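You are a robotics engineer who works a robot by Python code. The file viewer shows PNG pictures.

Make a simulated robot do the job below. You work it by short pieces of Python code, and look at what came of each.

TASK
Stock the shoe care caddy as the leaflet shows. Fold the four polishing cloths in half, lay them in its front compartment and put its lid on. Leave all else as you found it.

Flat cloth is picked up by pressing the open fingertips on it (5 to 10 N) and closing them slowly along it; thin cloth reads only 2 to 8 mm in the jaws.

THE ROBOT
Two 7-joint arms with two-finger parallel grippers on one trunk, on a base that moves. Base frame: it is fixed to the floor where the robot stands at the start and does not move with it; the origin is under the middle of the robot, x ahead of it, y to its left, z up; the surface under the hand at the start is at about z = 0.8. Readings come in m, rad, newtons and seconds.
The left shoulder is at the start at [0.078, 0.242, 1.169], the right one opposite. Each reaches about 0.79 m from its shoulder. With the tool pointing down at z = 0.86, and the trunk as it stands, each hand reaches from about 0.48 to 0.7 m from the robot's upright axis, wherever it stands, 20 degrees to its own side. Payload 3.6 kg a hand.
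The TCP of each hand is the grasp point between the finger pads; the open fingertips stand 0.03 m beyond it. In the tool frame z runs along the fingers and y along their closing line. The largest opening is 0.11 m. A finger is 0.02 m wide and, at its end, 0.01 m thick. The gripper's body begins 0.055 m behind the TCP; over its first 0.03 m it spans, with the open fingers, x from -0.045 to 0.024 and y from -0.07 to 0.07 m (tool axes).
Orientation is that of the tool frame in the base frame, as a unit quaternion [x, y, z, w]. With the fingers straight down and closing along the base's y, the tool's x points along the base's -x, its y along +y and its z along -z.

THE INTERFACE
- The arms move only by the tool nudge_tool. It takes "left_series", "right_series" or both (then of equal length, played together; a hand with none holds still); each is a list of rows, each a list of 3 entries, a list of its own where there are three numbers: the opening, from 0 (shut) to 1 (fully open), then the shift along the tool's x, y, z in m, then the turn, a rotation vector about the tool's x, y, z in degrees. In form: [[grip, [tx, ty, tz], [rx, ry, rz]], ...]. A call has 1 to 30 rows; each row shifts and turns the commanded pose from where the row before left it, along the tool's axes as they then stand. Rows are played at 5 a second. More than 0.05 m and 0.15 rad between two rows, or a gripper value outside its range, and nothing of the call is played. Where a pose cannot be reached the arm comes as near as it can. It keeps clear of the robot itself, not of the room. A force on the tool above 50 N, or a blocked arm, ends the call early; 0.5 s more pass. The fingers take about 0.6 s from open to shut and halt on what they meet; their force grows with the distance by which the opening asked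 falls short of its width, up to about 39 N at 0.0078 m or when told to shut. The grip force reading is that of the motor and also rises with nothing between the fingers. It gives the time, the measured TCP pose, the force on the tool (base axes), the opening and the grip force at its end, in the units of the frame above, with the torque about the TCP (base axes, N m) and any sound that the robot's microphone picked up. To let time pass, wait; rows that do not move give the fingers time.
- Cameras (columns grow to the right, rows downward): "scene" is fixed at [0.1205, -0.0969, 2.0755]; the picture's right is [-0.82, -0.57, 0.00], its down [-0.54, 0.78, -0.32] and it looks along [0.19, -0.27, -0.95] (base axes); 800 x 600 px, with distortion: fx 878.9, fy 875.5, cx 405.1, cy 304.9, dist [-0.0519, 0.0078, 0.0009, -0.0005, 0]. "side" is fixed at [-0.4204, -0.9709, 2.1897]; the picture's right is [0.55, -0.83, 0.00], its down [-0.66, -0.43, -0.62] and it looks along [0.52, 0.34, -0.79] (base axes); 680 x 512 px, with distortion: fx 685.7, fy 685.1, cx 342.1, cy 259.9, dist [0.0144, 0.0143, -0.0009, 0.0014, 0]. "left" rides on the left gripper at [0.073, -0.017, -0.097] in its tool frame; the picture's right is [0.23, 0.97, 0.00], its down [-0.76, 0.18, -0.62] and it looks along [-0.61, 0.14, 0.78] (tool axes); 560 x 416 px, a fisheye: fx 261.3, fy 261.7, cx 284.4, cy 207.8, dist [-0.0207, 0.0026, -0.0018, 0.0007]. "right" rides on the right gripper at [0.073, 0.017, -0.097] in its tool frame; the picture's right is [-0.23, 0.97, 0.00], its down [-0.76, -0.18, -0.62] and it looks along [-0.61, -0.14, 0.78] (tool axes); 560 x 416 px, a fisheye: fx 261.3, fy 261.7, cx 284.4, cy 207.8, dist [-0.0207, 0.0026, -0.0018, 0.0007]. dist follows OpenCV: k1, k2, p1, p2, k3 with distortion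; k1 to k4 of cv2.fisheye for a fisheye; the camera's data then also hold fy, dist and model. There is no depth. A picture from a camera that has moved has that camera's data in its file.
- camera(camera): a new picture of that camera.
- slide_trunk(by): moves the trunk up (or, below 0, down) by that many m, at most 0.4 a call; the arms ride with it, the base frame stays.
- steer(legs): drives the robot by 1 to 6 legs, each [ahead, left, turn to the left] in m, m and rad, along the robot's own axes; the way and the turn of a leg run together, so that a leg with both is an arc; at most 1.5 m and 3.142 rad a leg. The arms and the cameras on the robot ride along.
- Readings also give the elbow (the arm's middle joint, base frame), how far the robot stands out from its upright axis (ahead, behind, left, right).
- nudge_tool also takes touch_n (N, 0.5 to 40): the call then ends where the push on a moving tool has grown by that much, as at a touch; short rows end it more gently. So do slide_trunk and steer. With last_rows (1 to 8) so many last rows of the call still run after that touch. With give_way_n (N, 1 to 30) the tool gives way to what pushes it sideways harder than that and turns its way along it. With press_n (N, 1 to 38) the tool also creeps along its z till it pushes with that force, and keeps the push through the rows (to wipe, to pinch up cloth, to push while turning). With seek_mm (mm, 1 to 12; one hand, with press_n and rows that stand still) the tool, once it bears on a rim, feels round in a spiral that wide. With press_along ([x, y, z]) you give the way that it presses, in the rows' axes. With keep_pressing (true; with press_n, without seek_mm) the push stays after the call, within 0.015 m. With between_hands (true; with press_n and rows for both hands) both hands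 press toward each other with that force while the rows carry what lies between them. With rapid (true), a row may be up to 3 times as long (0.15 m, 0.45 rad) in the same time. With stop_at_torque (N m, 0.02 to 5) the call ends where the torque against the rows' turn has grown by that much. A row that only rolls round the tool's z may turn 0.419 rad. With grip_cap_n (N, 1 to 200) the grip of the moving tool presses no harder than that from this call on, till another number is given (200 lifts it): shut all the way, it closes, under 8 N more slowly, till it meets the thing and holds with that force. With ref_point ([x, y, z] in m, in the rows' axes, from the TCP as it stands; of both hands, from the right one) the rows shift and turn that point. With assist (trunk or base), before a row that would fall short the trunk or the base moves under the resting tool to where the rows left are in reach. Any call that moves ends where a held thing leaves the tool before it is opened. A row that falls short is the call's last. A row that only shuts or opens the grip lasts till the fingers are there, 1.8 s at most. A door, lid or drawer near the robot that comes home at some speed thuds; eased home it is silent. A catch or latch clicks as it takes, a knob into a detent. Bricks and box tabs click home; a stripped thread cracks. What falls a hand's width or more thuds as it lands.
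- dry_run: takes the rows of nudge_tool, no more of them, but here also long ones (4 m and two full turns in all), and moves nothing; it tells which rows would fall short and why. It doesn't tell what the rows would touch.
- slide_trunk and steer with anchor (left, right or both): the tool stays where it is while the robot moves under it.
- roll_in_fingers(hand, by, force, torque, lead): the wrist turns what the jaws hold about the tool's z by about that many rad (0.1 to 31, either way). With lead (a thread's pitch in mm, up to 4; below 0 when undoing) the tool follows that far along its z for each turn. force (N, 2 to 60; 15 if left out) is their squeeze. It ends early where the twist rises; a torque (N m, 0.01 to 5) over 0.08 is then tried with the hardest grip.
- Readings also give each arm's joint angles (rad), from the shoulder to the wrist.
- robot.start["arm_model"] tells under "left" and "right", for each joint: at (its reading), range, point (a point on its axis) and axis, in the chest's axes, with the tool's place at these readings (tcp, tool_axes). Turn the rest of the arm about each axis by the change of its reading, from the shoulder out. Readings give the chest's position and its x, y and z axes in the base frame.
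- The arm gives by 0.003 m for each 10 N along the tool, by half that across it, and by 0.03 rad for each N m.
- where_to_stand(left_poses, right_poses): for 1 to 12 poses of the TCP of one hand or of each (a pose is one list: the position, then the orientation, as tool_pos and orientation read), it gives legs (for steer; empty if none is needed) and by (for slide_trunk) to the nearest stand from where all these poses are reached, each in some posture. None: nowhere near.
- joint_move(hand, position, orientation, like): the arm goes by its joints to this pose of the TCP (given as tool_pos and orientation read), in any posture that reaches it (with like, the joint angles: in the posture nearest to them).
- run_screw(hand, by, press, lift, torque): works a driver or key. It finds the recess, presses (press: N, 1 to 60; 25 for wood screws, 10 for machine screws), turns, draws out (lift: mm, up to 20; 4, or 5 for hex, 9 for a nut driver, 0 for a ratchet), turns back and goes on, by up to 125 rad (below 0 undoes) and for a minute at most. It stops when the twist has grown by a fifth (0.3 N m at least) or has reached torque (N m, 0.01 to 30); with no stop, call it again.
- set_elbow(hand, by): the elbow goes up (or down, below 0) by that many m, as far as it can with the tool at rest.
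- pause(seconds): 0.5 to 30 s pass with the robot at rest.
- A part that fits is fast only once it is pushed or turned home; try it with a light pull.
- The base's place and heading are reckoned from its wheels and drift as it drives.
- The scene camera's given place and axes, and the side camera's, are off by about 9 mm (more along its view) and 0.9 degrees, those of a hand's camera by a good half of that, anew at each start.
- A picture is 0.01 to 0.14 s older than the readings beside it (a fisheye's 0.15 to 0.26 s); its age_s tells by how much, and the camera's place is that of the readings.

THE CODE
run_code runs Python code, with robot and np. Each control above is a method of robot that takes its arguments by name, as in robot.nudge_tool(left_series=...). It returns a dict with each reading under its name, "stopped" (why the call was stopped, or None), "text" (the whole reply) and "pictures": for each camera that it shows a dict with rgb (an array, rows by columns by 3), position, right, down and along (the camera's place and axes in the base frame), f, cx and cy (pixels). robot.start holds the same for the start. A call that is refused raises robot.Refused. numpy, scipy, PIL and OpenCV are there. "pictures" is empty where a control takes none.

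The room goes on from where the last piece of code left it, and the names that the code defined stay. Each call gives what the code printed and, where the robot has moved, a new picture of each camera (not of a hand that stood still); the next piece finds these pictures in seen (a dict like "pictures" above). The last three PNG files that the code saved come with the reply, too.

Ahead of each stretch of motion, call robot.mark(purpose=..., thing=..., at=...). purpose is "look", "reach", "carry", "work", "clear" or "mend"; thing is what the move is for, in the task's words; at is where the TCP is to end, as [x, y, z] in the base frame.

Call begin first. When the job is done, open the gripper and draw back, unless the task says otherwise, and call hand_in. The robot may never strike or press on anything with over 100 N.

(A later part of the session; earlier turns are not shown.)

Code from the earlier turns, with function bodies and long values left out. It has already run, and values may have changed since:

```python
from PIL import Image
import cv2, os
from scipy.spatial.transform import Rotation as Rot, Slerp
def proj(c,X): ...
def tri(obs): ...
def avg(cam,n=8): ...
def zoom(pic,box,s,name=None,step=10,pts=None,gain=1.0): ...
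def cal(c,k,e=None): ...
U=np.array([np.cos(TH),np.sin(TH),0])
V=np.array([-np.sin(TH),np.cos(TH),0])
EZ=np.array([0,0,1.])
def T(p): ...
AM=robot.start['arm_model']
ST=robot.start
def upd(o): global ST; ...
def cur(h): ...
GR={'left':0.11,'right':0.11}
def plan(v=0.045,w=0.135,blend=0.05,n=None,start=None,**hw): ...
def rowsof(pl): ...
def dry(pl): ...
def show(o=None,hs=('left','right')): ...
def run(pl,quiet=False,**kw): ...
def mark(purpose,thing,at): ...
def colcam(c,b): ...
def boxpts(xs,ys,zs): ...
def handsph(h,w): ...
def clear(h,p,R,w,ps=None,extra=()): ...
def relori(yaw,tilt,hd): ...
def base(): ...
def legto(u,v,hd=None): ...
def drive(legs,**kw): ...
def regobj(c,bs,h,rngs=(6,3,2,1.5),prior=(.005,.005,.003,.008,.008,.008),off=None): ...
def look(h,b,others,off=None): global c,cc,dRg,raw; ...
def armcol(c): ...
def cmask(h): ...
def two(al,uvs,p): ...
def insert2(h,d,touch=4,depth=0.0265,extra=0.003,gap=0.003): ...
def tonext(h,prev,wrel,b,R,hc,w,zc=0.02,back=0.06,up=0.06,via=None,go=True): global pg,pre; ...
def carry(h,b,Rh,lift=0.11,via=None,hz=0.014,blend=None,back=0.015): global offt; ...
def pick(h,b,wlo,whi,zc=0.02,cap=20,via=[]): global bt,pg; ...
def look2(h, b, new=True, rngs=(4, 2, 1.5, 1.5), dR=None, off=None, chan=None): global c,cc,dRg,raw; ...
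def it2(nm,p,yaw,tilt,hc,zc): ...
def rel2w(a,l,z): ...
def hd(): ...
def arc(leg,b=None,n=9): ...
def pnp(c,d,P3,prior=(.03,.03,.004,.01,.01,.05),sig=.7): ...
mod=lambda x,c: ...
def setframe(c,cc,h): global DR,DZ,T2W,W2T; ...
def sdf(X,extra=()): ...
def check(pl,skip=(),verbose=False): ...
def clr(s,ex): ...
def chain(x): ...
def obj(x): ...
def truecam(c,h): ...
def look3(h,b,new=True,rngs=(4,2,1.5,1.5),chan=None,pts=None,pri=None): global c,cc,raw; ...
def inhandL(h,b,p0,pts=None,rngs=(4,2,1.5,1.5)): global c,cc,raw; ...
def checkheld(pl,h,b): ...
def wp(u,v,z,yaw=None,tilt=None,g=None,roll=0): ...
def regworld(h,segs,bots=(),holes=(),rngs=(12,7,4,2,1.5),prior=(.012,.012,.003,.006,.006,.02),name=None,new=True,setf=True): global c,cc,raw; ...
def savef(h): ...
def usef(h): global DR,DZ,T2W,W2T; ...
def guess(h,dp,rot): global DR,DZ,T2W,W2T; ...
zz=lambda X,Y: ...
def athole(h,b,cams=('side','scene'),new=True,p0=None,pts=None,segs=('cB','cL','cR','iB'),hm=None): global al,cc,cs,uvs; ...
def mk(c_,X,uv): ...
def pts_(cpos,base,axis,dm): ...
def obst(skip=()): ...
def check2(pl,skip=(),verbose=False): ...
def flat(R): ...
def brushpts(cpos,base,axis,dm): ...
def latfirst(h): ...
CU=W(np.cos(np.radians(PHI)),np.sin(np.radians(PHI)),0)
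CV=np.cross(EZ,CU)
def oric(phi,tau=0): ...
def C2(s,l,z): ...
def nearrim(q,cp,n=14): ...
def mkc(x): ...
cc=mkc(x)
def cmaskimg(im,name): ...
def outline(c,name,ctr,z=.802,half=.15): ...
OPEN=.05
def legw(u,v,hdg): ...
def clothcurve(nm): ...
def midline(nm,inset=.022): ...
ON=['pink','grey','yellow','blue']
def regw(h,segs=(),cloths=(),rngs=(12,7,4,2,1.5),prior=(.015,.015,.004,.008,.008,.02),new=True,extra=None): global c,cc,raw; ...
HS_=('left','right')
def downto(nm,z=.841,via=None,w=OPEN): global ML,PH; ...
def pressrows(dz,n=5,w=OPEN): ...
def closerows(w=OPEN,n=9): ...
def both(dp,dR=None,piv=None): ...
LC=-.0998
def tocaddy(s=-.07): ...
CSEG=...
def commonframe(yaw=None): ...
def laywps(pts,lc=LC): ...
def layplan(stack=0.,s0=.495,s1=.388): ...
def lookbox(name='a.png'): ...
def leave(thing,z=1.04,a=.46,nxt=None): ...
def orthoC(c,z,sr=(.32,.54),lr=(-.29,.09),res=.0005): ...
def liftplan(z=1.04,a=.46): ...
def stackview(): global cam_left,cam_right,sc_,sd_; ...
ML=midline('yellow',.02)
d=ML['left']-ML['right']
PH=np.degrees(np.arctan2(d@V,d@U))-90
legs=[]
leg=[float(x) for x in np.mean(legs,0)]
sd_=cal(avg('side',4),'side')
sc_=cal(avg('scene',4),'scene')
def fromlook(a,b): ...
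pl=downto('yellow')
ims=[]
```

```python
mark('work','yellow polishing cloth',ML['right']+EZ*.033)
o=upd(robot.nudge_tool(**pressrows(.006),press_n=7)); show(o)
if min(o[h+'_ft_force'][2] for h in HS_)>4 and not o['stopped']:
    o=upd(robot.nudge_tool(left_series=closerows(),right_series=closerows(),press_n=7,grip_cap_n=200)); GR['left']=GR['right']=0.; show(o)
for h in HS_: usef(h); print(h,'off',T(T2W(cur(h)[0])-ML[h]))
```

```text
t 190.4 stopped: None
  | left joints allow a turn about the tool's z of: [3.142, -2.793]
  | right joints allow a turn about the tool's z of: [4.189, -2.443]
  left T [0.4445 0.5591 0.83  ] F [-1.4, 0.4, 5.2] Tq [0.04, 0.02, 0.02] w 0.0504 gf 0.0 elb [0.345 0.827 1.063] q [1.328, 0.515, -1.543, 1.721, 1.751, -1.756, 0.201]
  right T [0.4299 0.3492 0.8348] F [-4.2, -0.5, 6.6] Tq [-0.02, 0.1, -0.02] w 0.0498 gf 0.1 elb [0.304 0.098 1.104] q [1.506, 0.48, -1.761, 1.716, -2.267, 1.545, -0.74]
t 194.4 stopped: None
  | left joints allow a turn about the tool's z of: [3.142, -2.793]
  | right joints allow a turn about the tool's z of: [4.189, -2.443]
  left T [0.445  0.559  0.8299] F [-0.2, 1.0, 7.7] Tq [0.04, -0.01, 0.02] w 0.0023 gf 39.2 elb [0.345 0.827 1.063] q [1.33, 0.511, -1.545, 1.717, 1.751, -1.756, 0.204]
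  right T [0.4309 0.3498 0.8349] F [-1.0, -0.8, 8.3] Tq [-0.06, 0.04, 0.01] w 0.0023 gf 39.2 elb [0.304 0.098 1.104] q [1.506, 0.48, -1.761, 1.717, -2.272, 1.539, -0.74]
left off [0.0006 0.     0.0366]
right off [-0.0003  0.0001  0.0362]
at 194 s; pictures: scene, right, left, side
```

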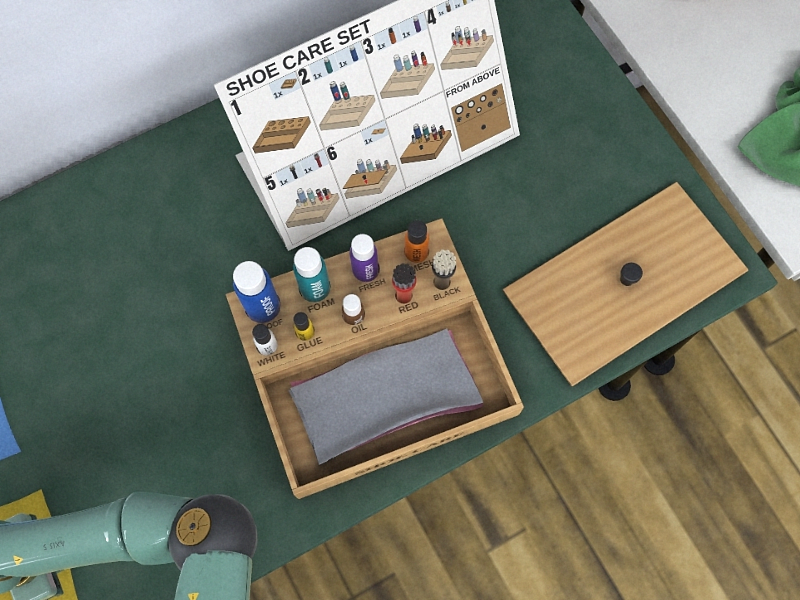

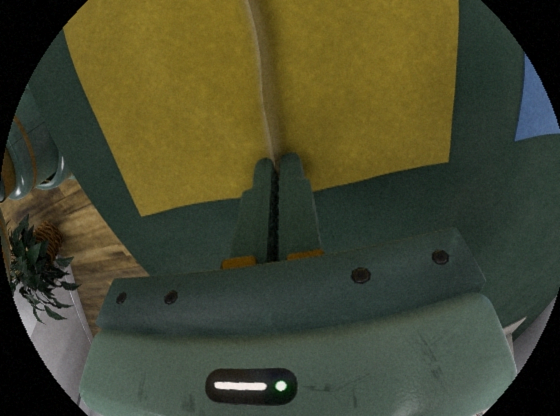

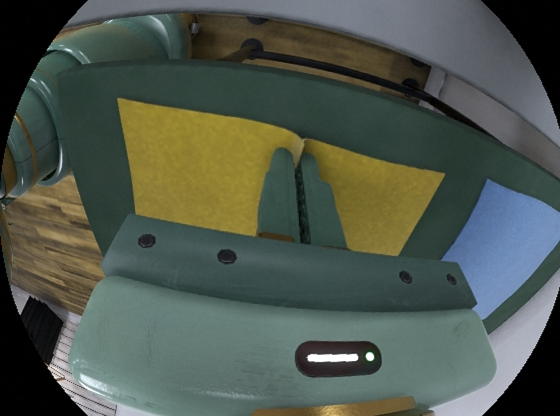

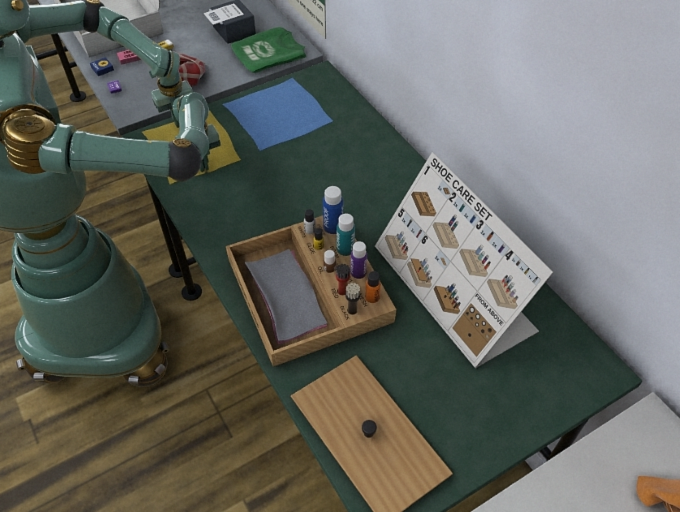

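```python
pl=plan(v=.028,**both(EZ*.2)); print(check2(pl))
mark('work','yellow polishing cloth',pl['right'][-1][0]); run(pl); ON.remove('yellow'); leg=tocaddy()
```

```text
check left 9 rows; near {'table': 0.015} ik err 0.0000 margin 0.53
 check right 9 rows; near {'table': 0.014} ik err 0.0000 margin 0.62
0.014
t 196.7 stopped: None
  | left joints allow a turn about the tool's z of: [4.014, -3.316]
  | right joints allow a turn about the tool's z of: [4.363, -2.094]
  left T [0.4452 0.5592 1.0272] F [-0.2, 0.0, -0.3] Tq [-0.01, -0.01, 0.0] w 0.0023 gf 39.1 elb [0.363 0.835 1.197] q [1.805, 0.546, -1.525, 1.84, 2.334, -2.011, 0.405]
  right T [0.4323 0.3498 1.0319] F [-0.3, 0.3, 0.3] Tq [-0.03, -0.05, -0.01] w 0.0023 gf 39.1 elb [0.304 0.087 1.222] q [1.902, 0.518, -1.632, 1.82, -2.016, 1.871, -0.871]
  err left [ 0.0002  0.0002 -0.0027] [ 0.2   0.12 -0.06]
  err right [ 0.0014  0.     -0.003 ] [-0.07  0.36 -0.31]
[0.004150667600623447, -0.5814278659132428, -0.07113607730690608] [[-0.023  0.484 -4.602]
 [-0.034  0.339 -5.621]
 [-0.049  0.194 -6.64 ]
 [-0.066  0.05  -7.659]
 [-0.086 -0.094 -8.678]]
at 197 s; pictures: scene, right, left, side
```

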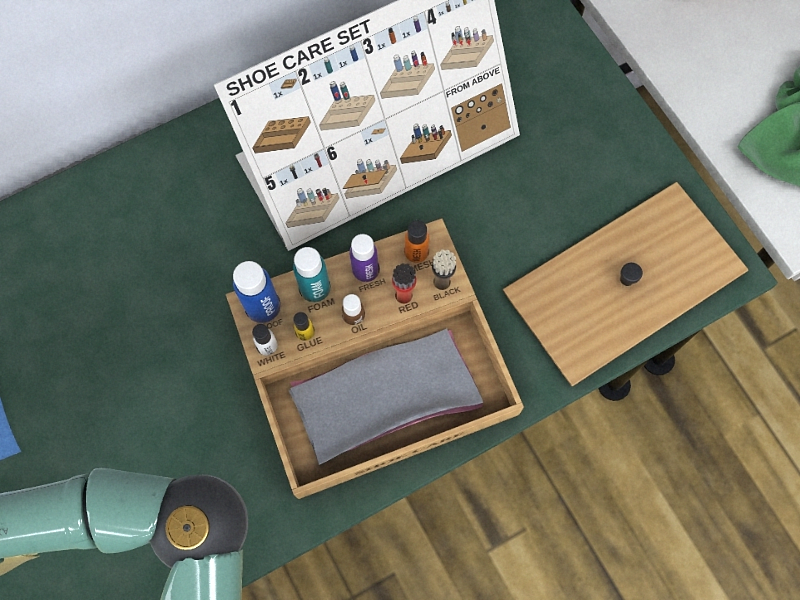

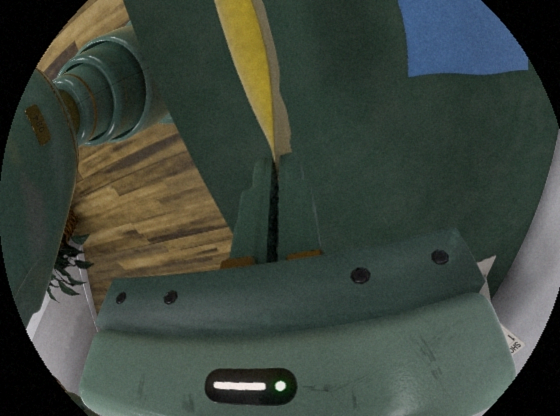

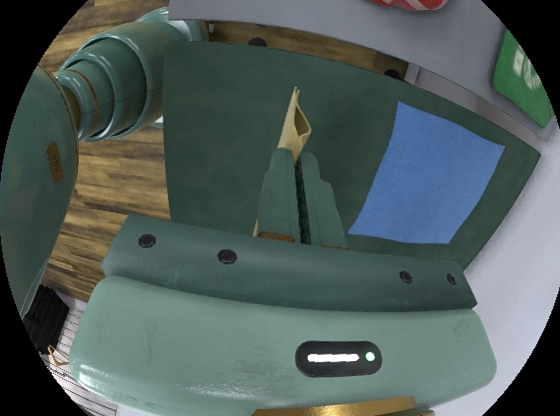

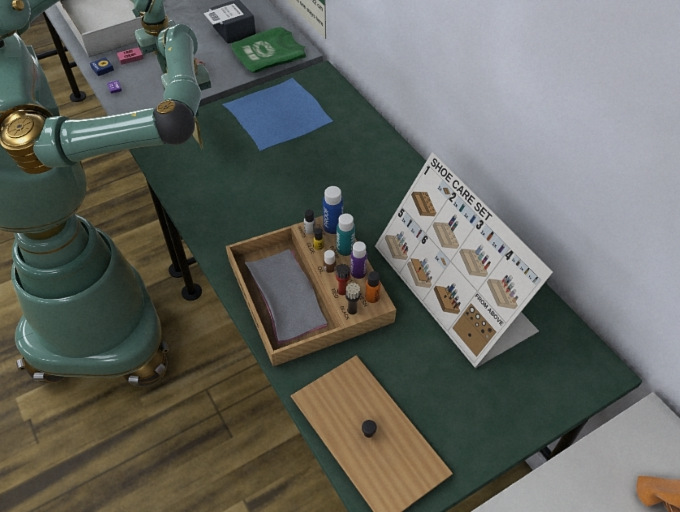

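```python
mark('carry','yellow polishing cloth',C2(.388,LC-.105,.86)); drive([leg])
for h in HS_: usef(h); regw(h,CSEG,ON); globals()['cam_'+h]=cc
a=zoom(cam_left,(225,40,375,235),4.5,None,0,None,1.4); b=zoom(cam_right,(200,0,360,195),4.5,None,0,None,1.6)
Image.fromarray(np.hstack([a,b])).save('a.png')
CF=commonframe(-.5); pl=layplan(.011); c_=check2(pl); dry(pl)
for h in HS_:
    usef(h); p,R,g=pl[h][-1]; f=T2W(p+R[:,2]*.03); print(h,'tip end s,l,z',round(f@CU,4),round(f@CV,4),round(f[2],4))
```

```text
t 200.5 stopped: None
  left T [ 0.3892 -0.0214  1.0274] F [-0.3, -0.2, -0.2] Tq [0.01, -0.03, 0.02] w 0.0023 gf 38.9 elb [0.326 0.26  1.197] q [1.805, 0.546, -1.525, 1.84, 2.334, -2.011, 0.405]
  right T [ 0.3619 -0.2294  1.0317] F [-0.4, -0.5, 0.0] Tq [0.06, -0.06, 0.01] w 0.0023 gf 39.1 elb [ 0.215 -0.482  1.222] q [1.902, 0.518, -1.632, 1.822, -2.018, 1.871, -0.871]
 base [-0.0839 -0.0599  0.    ] -8.61 [-0.0549, -0.0528, 1.1766] [0.52, 0.29, 0.44, 0.43]
 reg left step [ 0.0105 -0.0054 -0.0042] med 0.22 128 | true TCP [ 0.4004 -0.0173  1.0304] true-told [0.0113 0.004  0.003 ] DR [-0.31  0.49  1.05] base [-0.0718 -0.0645]
 reg right step [ 0.0022  0.0005 -0.005 ] med 0.14 122 | true TCP [ 0.3729 -0.2239  1.0275] true-told [ 0.011   0.0055 -0.0042] DR [-0.99  0.56  1.28] base [-0.0766 -0.0644]
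 spacing 0.2098 mid s,l 0.3998 -0.065 yaw -0.5
 check left 19 rows; near {'table': 0.023, 'WHITE': 0.036} ik err 0.0000 margin 0.52
 check right 19 rows; near {'table': 0.02, 'RED': 0.022, 'BLACK': 0.023} ik err 0.0000 margin 0.32
every row is in reach
left tip end s,l,z 0.3883 0.0041 0.832
right tip end s,l,z 0.3898 -0.2043 0.8298
at 201 s; pictures: scene, right, left, side, a.png
```

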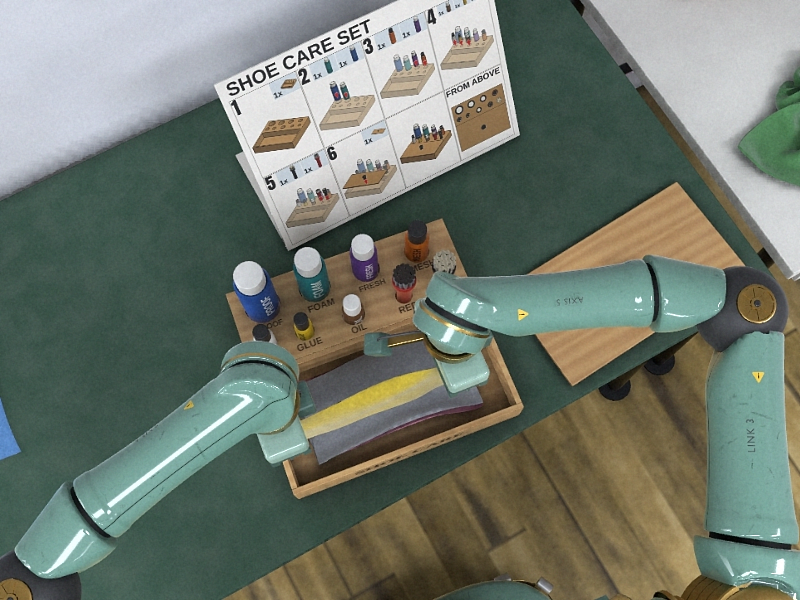

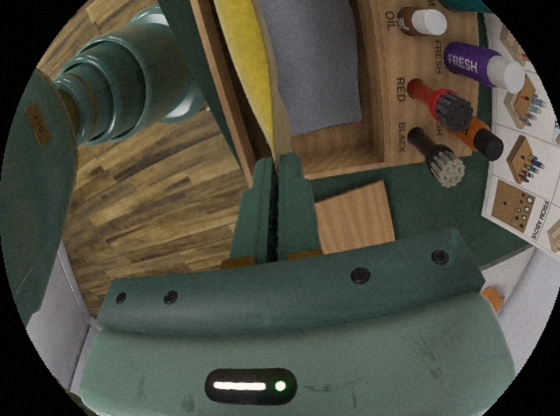

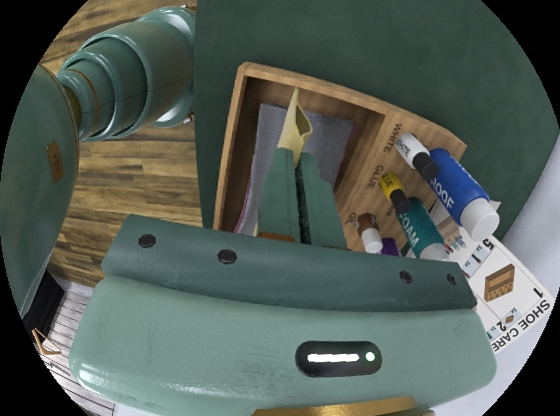

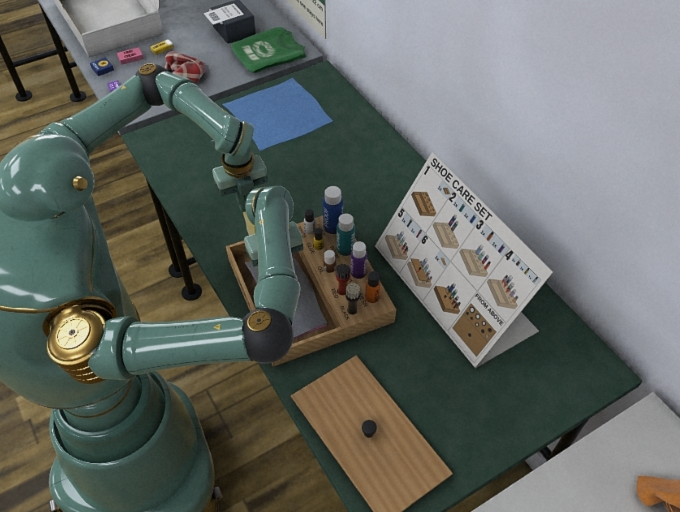

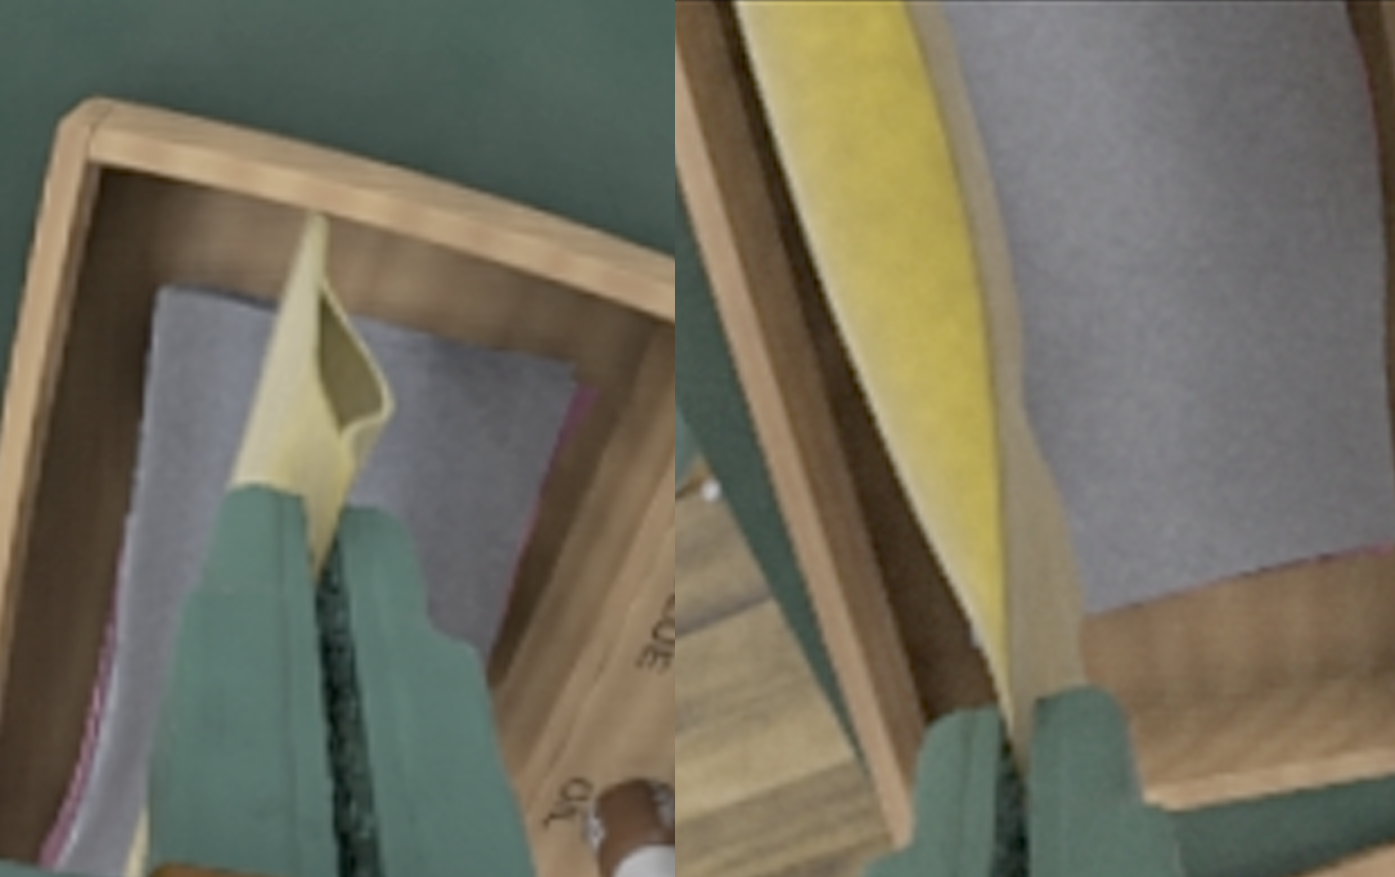

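```python
A=laywps([(.468,.155,14,None),(.494,.124,18,None)]); pa=plan(v=.025,blend=.03,**A)
B=laywps([(.386,.022,18,None)]); pb=plan(v=.016,start={h:pa[h][-1] for h in HS_},**B)
pl={h:pa[h]+pb[h] for h in HS_}; c_=check2(pl); r_=robot.dry_run(**rowsof(pl))['text']; print(r_)
if c_>.01 and 'every row' in r_:
    mark('carry','yellow polishing cloth',pl['right'][-1][0]); run(pl); lookbox()
```

```text
check left 19 rows; near {'table': 0.022, 'WHITE': 0.035} ik err 0.0000 margin 0.51
 check right 19 rows; near {'table': 0.019, 'RED': 0.022, 'BLACK': 0.024} ik err 0.0000 margin 0.31
every row is in reach
t 205.3 stopped: None
  | left joints allow a turn about the tool's z of: [3.665, -2.443]
  | right joints allow a turn about the tool's z of: [3.665, -3.142]
  left T [ 0.3616 -0.0522  0.8564] F [-0.2, 0.1, 0.4] Tq [0.0, 0.04, 0.0] w 0.0023 gf 39.4 elb [0.315 0.243 1.076] q [1.395, 0.48, -1.667, 2.005, 1.438, -1.785, 0.588]
  right T [ 0.3335 -0.2601  0.8615] F [-0.2, 0.1, -0.1] Tq [0.02, -0.03, 0.02] w 0.0023 gf 38.5 elb [ 0.189 -0.516  1.126] q [1.578, 0.651, -1.861, 2.1, -2.655, 1.545, -0.447]
  err left [-0.0003  0.0006 -0.0001] [ 0.11  0.07 -0.06]
  err right [-0.0007  0.0007 -0.    ] [0.   0.03 0.03]
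at 205 s; pictures: scene, right, left, side, a.png
```

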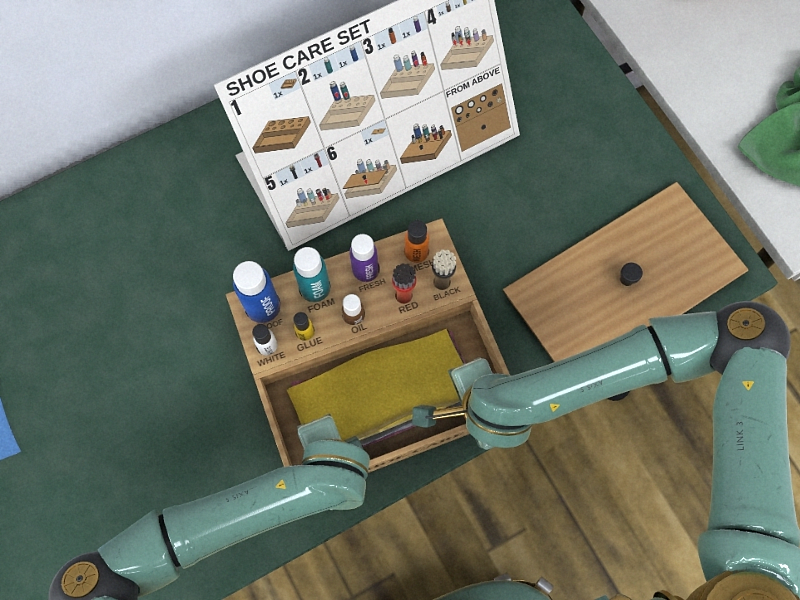

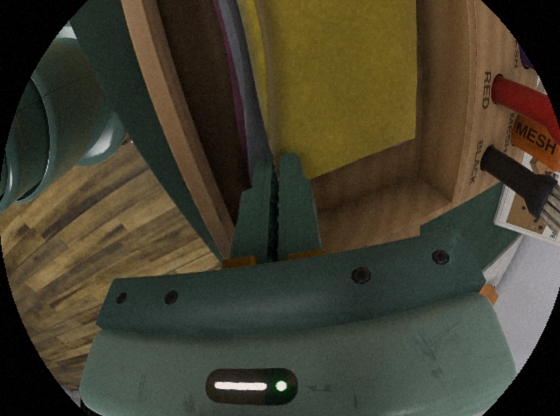

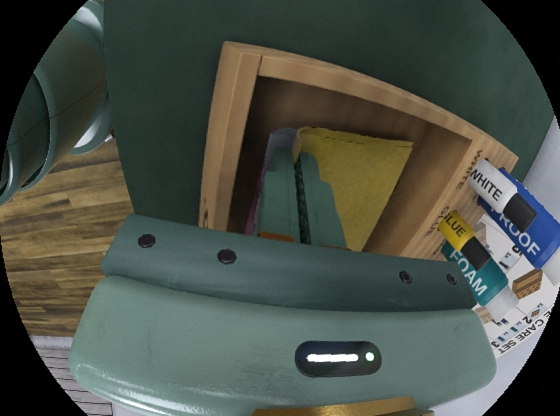

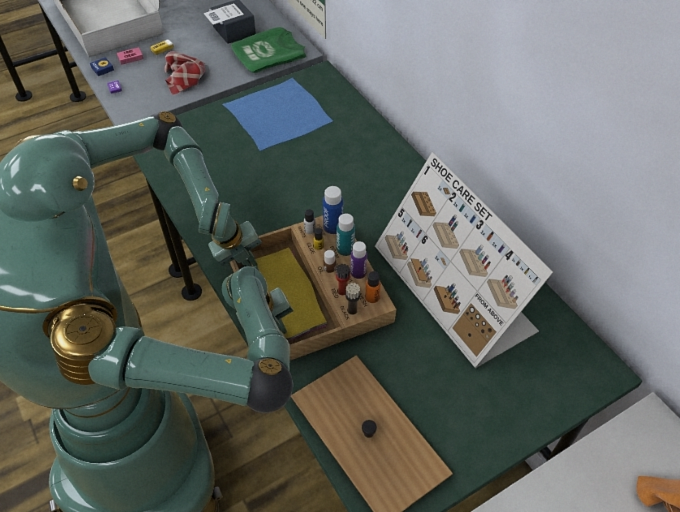

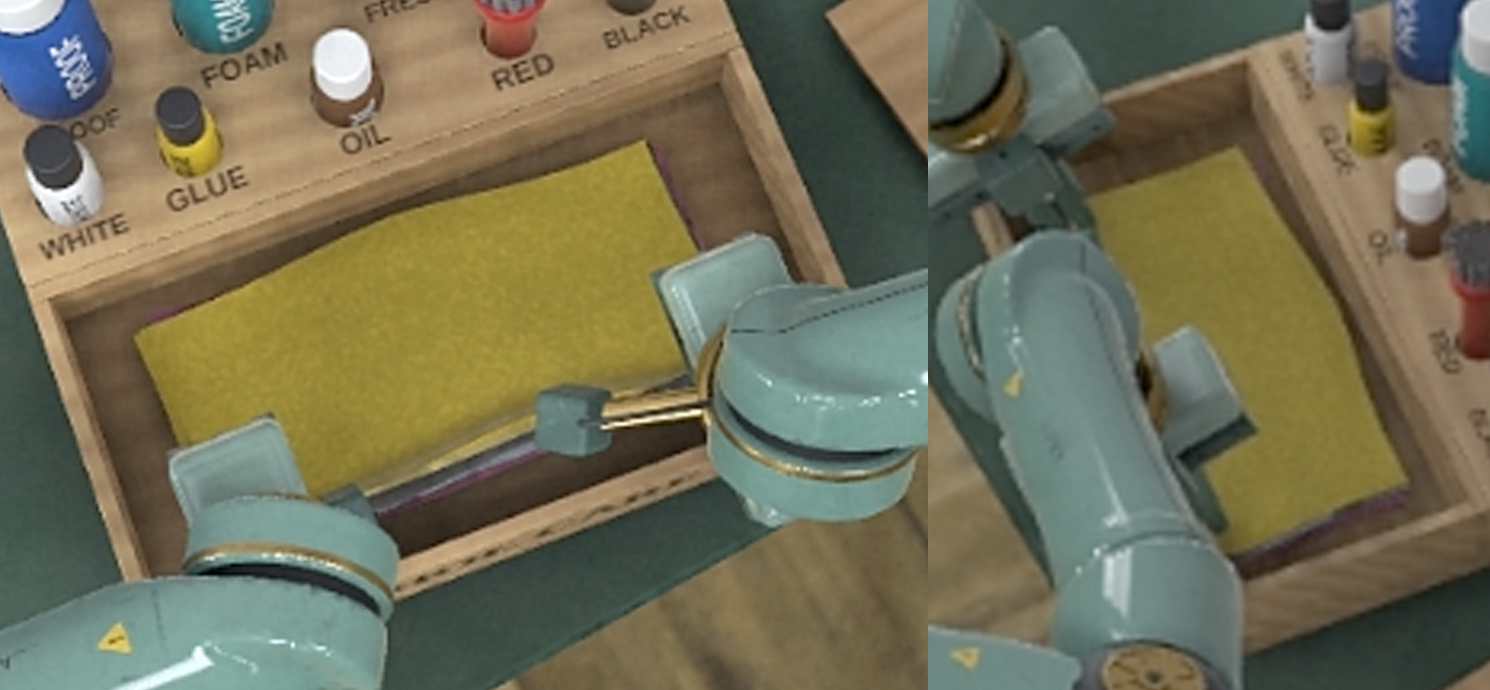

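```python
pl=leave('yellow',z=1.02,a=.48); c_=check2(pl)
mark('clear','yellow polishing cloth',pl['right'][-1][0]); run(pl); stackview()
```

```text
check left 9 rows; near {'table': 0.021} ik err 0.0000 margin 0.42
 check right 9 rows; near {'table': 0.019} ik err 0.0000 margin 0.23
t 207.9 stopped: None
  | left joints allow a turn about the tool's z of: [3.84, -3.491]
  | right joints allow a turn about the tool's z of: [4.363, -2.094]
  left T [ 0.4058 -0.0289  1.0203] F [0.0, 0.1, -0.2] Tq [-0.02, 0.0, 0.0] w 0.0504 gf 0.0 elb [0.329 0.25  1.187] q [1.766, 0.515, -1.503, 1.766, 2.295, -2.019, 0.358]
  right T [ 0.3754 -0.2342  1.0207] F [-0.3, -0.3, -0.1] Tq [0.02, -0.05, -0.01] w 0.0504 gf 0.1 elb [ 0.218 -0.478  1.218] q [1.892, 0.501, -1.662, 1.759, -2.021, 1.855, -0.915]
  err left [-0.0005  0.      0.0003] [-0.11  0.2   0.19]
  err right [0.0002 0.0004 0.0007] [-0.   -0.    0.29]
 reg left step [0.0004 0.0011 0.0002] med 0.35 103 | true TCP [ 0.4177 -0.0238  1.0237] true-told [0.0118 0.0052 0.0034] DR [-0.47  0.55  1.08] base [-0.0714 -0.064 ]
 reg right step [ 0.0002 -0.0019  0.0003] med 0.15 114 | true TCP [ 0.3865 -0.2298  1.0165] true-told [ 0.0111  0.0043 -0.0042] DR [-0.7   0.54  1.28] base [-0.0766 -0.0659]
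at 208 s; pictures: scene, right, left, side, a.png
```

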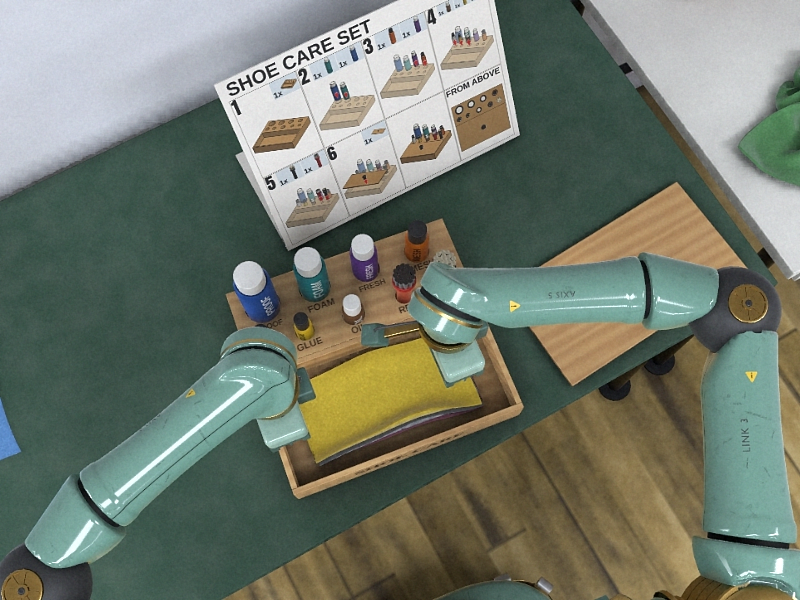

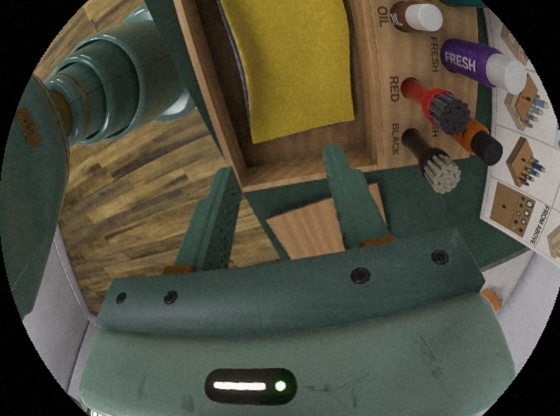

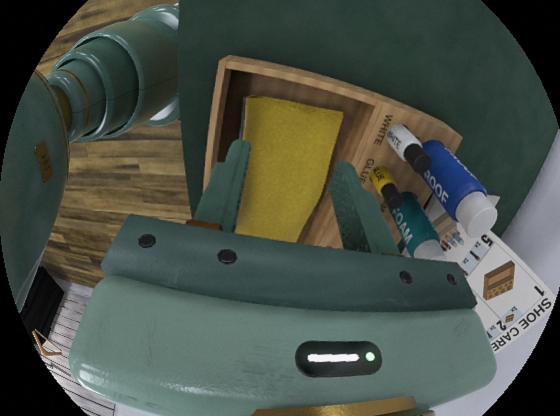

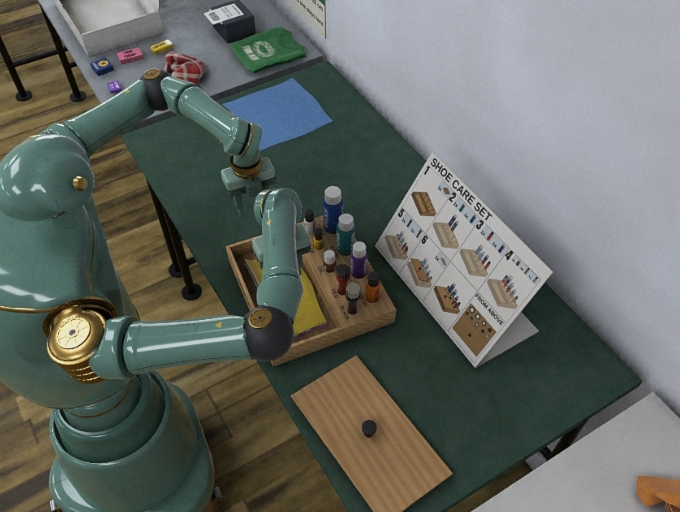

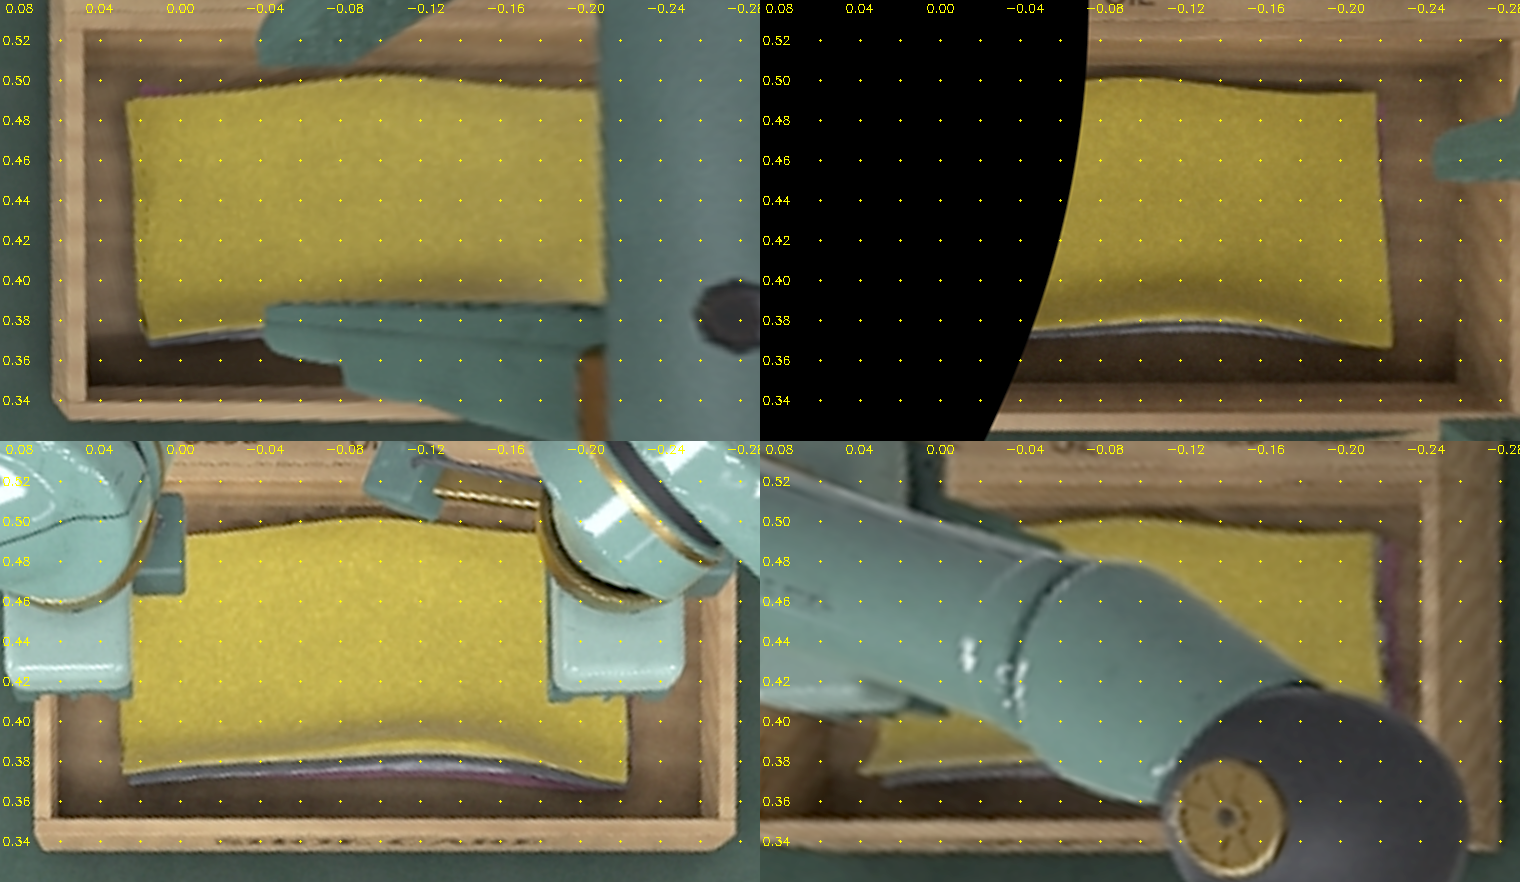

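```python
print([k for k in robot.start.keys()]); print(ST['trunk travel left (down, up)'], ST['chest position'], ST['chest axes'])
print({k:(v if k not in('left','right') else '...') for k,v in robot.start['arm_model'].items()}); print(AM['left']['lo'],AM['left']['hi'])
def sagit(c,bx=None,res=.0012):
    x,y,a=base(); usef('left'); o_=T2W(np.array([x,y,.9])); o_[2]=0; a+=np.radians(1); f=np.array([np.cos(a),np.sin(a),0])
    zs=np.arange(1.45,.45,-res); xs=np.arange(-.3,.5,res); Z,X_=np.meshgrid(zs,xs,indexing='ij'); P_=o_+X_[...,None]*f+Z[...,None]*EZ
    uv=proj(c,P_.reshape(-1,3)).reshape(len(zs),len(xs),2).astype(np.float32); o=cv2.remap(c['rgb'],uv[...,0],uv[...,1],cv2.INTER_CUBIC); o=(255*(o/255.)**(1/1.4)).astype(np.uint8)
    for z in np.arange(.5,1.45,.05):
        Y=int((1.45-z)/res); cv2.putText(o,'%.2f'%z,(2,Y+4),0,.4,(255,255,0),1)
        for xx in np.arange(-.25,.5,.05): cv2.circle(o,(int((xx+.3)/res),Y),1,(255,255,0),-1)
    for xx in np.arange(-.2,.5,.1): cv2.putText(o,'%.1f'%xx,(int((xx+.3)/res)-10,12),0,.4,(255,255,0),1)
    return o
Image.fromarray(sagit(sd_)).save('a.png')
ML=midline('blue',.02); d=ML['left']-ML['right']; PH=np.degrees(np.arctan2(d@V,d@U))-90; print({h:T(ML[h]) for h in ML},PH)
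q_=Rot.from_matrix(oric(PH)).as_quat().tolist()
print(robot.where_to_stand(left_poses=[(ML['left']+EZ*.03).tolist()+q_],right_poses=[(ML['right']+EZ*.03).tolist()+q_])['text'])
```

```text
['stopped', 'text', 'clock', 'left_tool_pos', 'left_orientation', 'left_ft_force', 'left_ft_torque', 'left_gripper_width', 'left_gripper_force', 'left_joint angles', 'left_elbow', 'right_tool_pos', 'right_orientation', 'right_ft_force', 'right_ft_torque', 'right_gripper_width', 'right_gripper_force', 'right_joint angles', 'right_elbow', 'trunk travel left (down, up)', 'robot x, y, heading', 'stands out', 'chest position', 'chest axes', 'pictures', 'arm_model']
[-0.29, 0.473] [-0.0547, -0.0524, 1.1767] [[0.8237, -0.5449, -0.1572], [0.5517, 0.834, 0.0], [0.1311, -0.0867, 0.9876]]
{'left': '...', 'right': '...'}
[-1.1519 -0.4014 -2.5656  0.0349 -2.8623 -2.8623 -3.002 ] [2.9671 2.5656 2.5656 2.5133 2.8623 2.8623 3.002 ]
{'left': array([0.7223, 0.5684, 0.8   ]), 'right': array([0.7245, 0.356 , 0.8   ])} 0.6068764982878321
legs: [[0.225, 0.375, 0.0], [0.0, 0.0, 0.262]]
by: 0.0
at 208 s; pictures: scene, side, a.png
```

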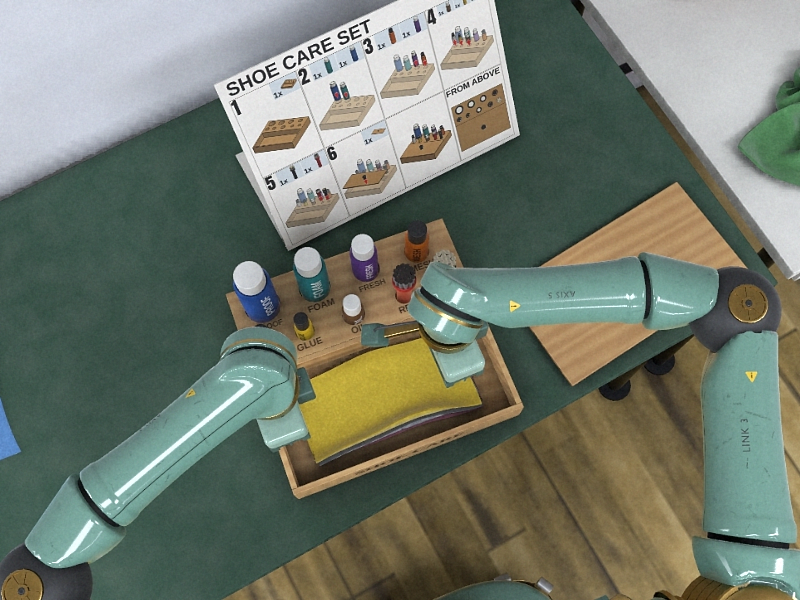

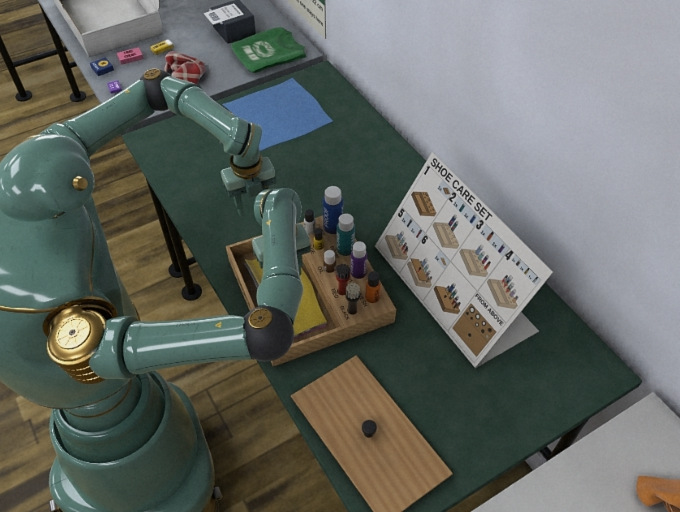

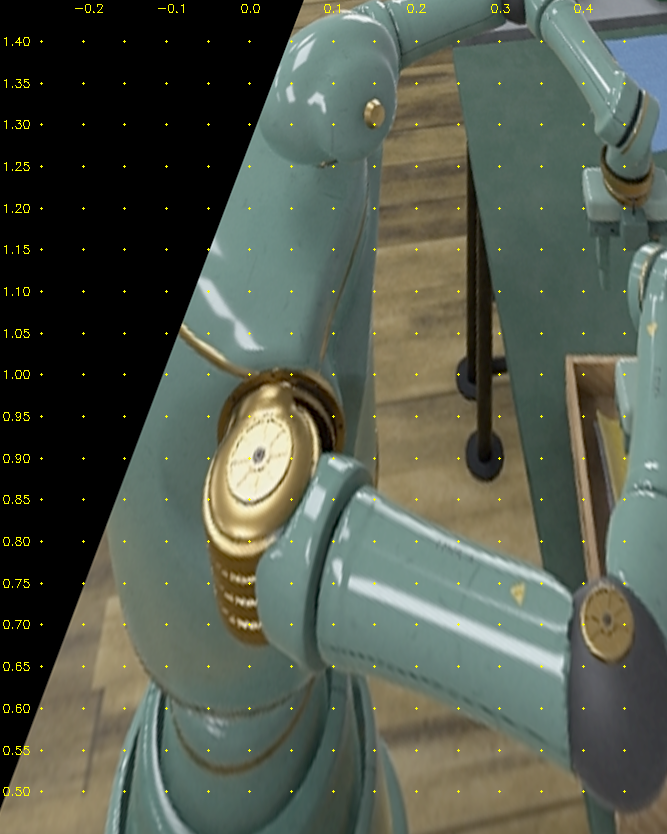

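```python
for a in(.66,.675,.69,.705,.72):
    pl={h:[(rel2w(a,sg*.106,.828),oric(hd()),OPEN)] for h,sg in(('left',1),('right',-1))}
    print(a,robot.dry_run(**rowsof(pl))['text'].replace('\n',' | '))
```

```text
0.66 left hand would fall short: row 1 (row 1: the arm is stretched; short by 0.018 m and 0.0 rad; the last pose is in reach with the trunk moved by -0.15 m; with assist the robot looks for a place from which the rows are in reach) | right hand would fall short: row 1 (row 1: the arm is stretched; short by 0.018 m and 0.0 rad; the last pose is in reach with the trunk moved by -0.15 m; with assist the robot looks for a place from which the rows are in reach)
0.675 left hand would fall short: row 1 (row 1: the arm is stretched; short by 0.035 m and 0.0 rad; the last pose is in reach with the trunk moved by -0.15 m; with assist the robot looks for a place from which the rows are in reach) | right hand would fall short: row 1 (row 1: the arm is stretched; short by 0.035 m and 0.0 rad; the last pose is in reach with the trunk moved by -0.15 m; with assist the robot looks for a place from which the rows are in reach)
0.69 left hand would fall short: row 1 (row 1: the arm is stretched; short by 0.051 m and 0.0 rad; the last pose is in reach with the trunk moved by -0.2 m; with assist the robot looks for a place from which the rows are in reach) | right hand would fall short: row 1 (row 1: the arm is stretched; short by 0.051 m and 0.0 rad; the last pose is in reach with the trunk moved by -0.2 m; with assist the robot looks for a place from which the rows are in reach)
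0.705 left hand would fall short: row 1 (row 1: the arm is stretched; short by 0.068 m and 0.0 rad; the last pose is in reach with the trunk moved by -0.25 m; with assist the robot looks for a place from which the rows are in reach) | right hand would fall short: row 1 (row 1: the arm is stretched; short by 0.067 m and 0.0 rad; the last pose is in reach with the trunk moved by -0.25 m; with assist the robot looks for a place from which the rows are in reach)
0.72 left hand would fall short: row 1 (row 1: the arm is stretched; short by 0.082 m and 0.0 rad; the last pose is in reach with the trunk moved by -0.15 m; with assist the robot looks for a place from which the rows are in reach) | right hand would fall short: row 1 (row 1: the arm is stretched; short by 0.083 m and 0.0 rad; the last pose is in reach with the trunk moved by -0.15 m; with assist the robot looks for a place from which the rows are in reach)
at 208 s; pictures: scene, side
```

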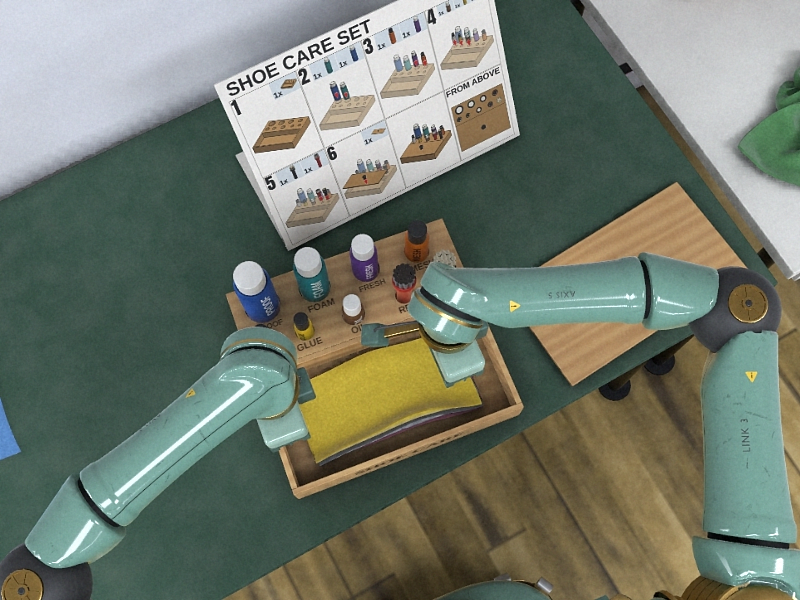

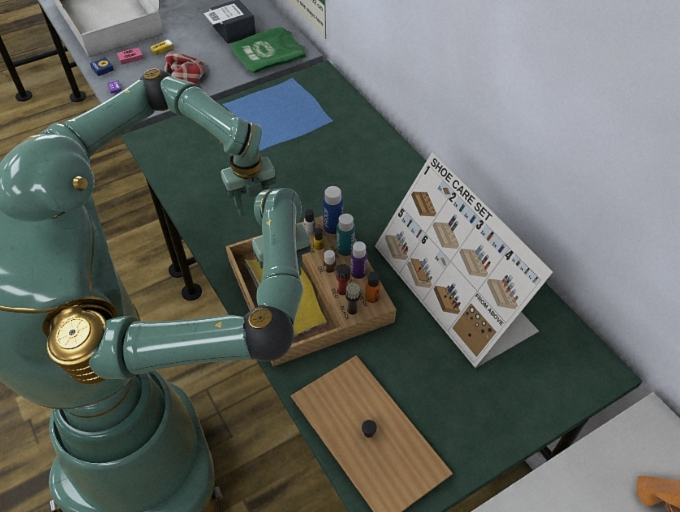

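```python
import re
for z in(.828,.9):
  for a in np.r_[.645,.65,.655,np.arange(.67,.98,.02)]:
    out=[]
    for h,l in(('left',.106),('left',.2),('right',-.106),('right',-.2)):
        t=robot.dry_run(**rowsof({h:[(rel2w(a,l,z),oric(hd()),OPEN)]}))['text']; m=re.search(r'trunk moved by (\S+) m',t); out.append('ok' if 'every row' in t else (m.group(1) if m else '--'))
    print(z,round(a,3),out)
```

```text
0.828 0.645 ['ok', 'ok', 'ok', 'ok']
0.828 0.65 ['-0.1', 'ok', '-0.1', 'ok']
0.828 0.655 ['-0.1', 'ok', '-0.1', 'ok']
0.828 0.67 ['-0.15', '-0.1', '-0.15', '-0.1']
0.828 0.69 ['-0.2', '-0.15', '-0.2', '-0.15']
0.828 0.71 ['-0.25', '-0.2', '-0.25', '-0.2']
0.828 0.73 ['-0.2', '-0.25', '-0.2', '-0.25']
0.828 0.75 ['-0.25', '-0.2', '-0.25', '-0.2']
0.828 0.77 ['--', '-0.25', '--', '-0.25']
0.828 0.79 ['--', '--', '--', '--']
0.828 0.81 ['--', '--', '--', '--']
0.828 0.83 ['--', '--', '--', '--']
0.828 0.85 ['--', '--', '--', '--']
0.828 0.87 ['--', '--', '--', '--']
0.828 0.89 ['--', '--', '--', '--']
0.828 0.91 ['--', '--', '--', '--']
0.828 0.93 ['--', '--', '--', '--']
0.828 0.95 ['--', '--', '--', '--']
0.828 0.97 ['--', '--', '--', '--']
0.9 0.645 ['ok', 'ok', 'ok', 'ok']
0.9 0.65 ['ok', 'ok', 'ok', 'ok']
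0.9 0.655 ['ok', 'ok', 'ok', 'ok']
0.9 0.67 ['-0.15', 'ok', '-0.15', 'ok']
0.9 0.69 ['-0.2', '-0.15', '-0.2', '-0.15']
0.9 0.71 ['-0.15', '-0.1', '-0.15', '-0.1']
0.9 0.73 ['-0.2', '-0.15', '-0.2', '-0.15']
0.9 0.75 ['--', '-0.2', '--', '-0.2']
0.9 0.77 ['--', '--', '--', '--']
0.9 0.79 ['--', '--', '--', '--']
0.9 0.81 ['--', '--', '--', '--']
0.9 0.83 ['--', '--', '--', '--']
0.9 0.85 ['--', '--', '--', '--']
0.9 0.87 ['--', '--', '--', '--']
0.9 0.89 ['--', '--', '--', '--']
0.9 0.91 ['--', '--', '--', '--']
0.9 0.93 ['--', '--', '--', '--']
0.9 0.95 ['--', '--', '--', '--']
0.9 0.97 ['--', '--', '--', '--']
at 208 s; pictures: scene, side
```

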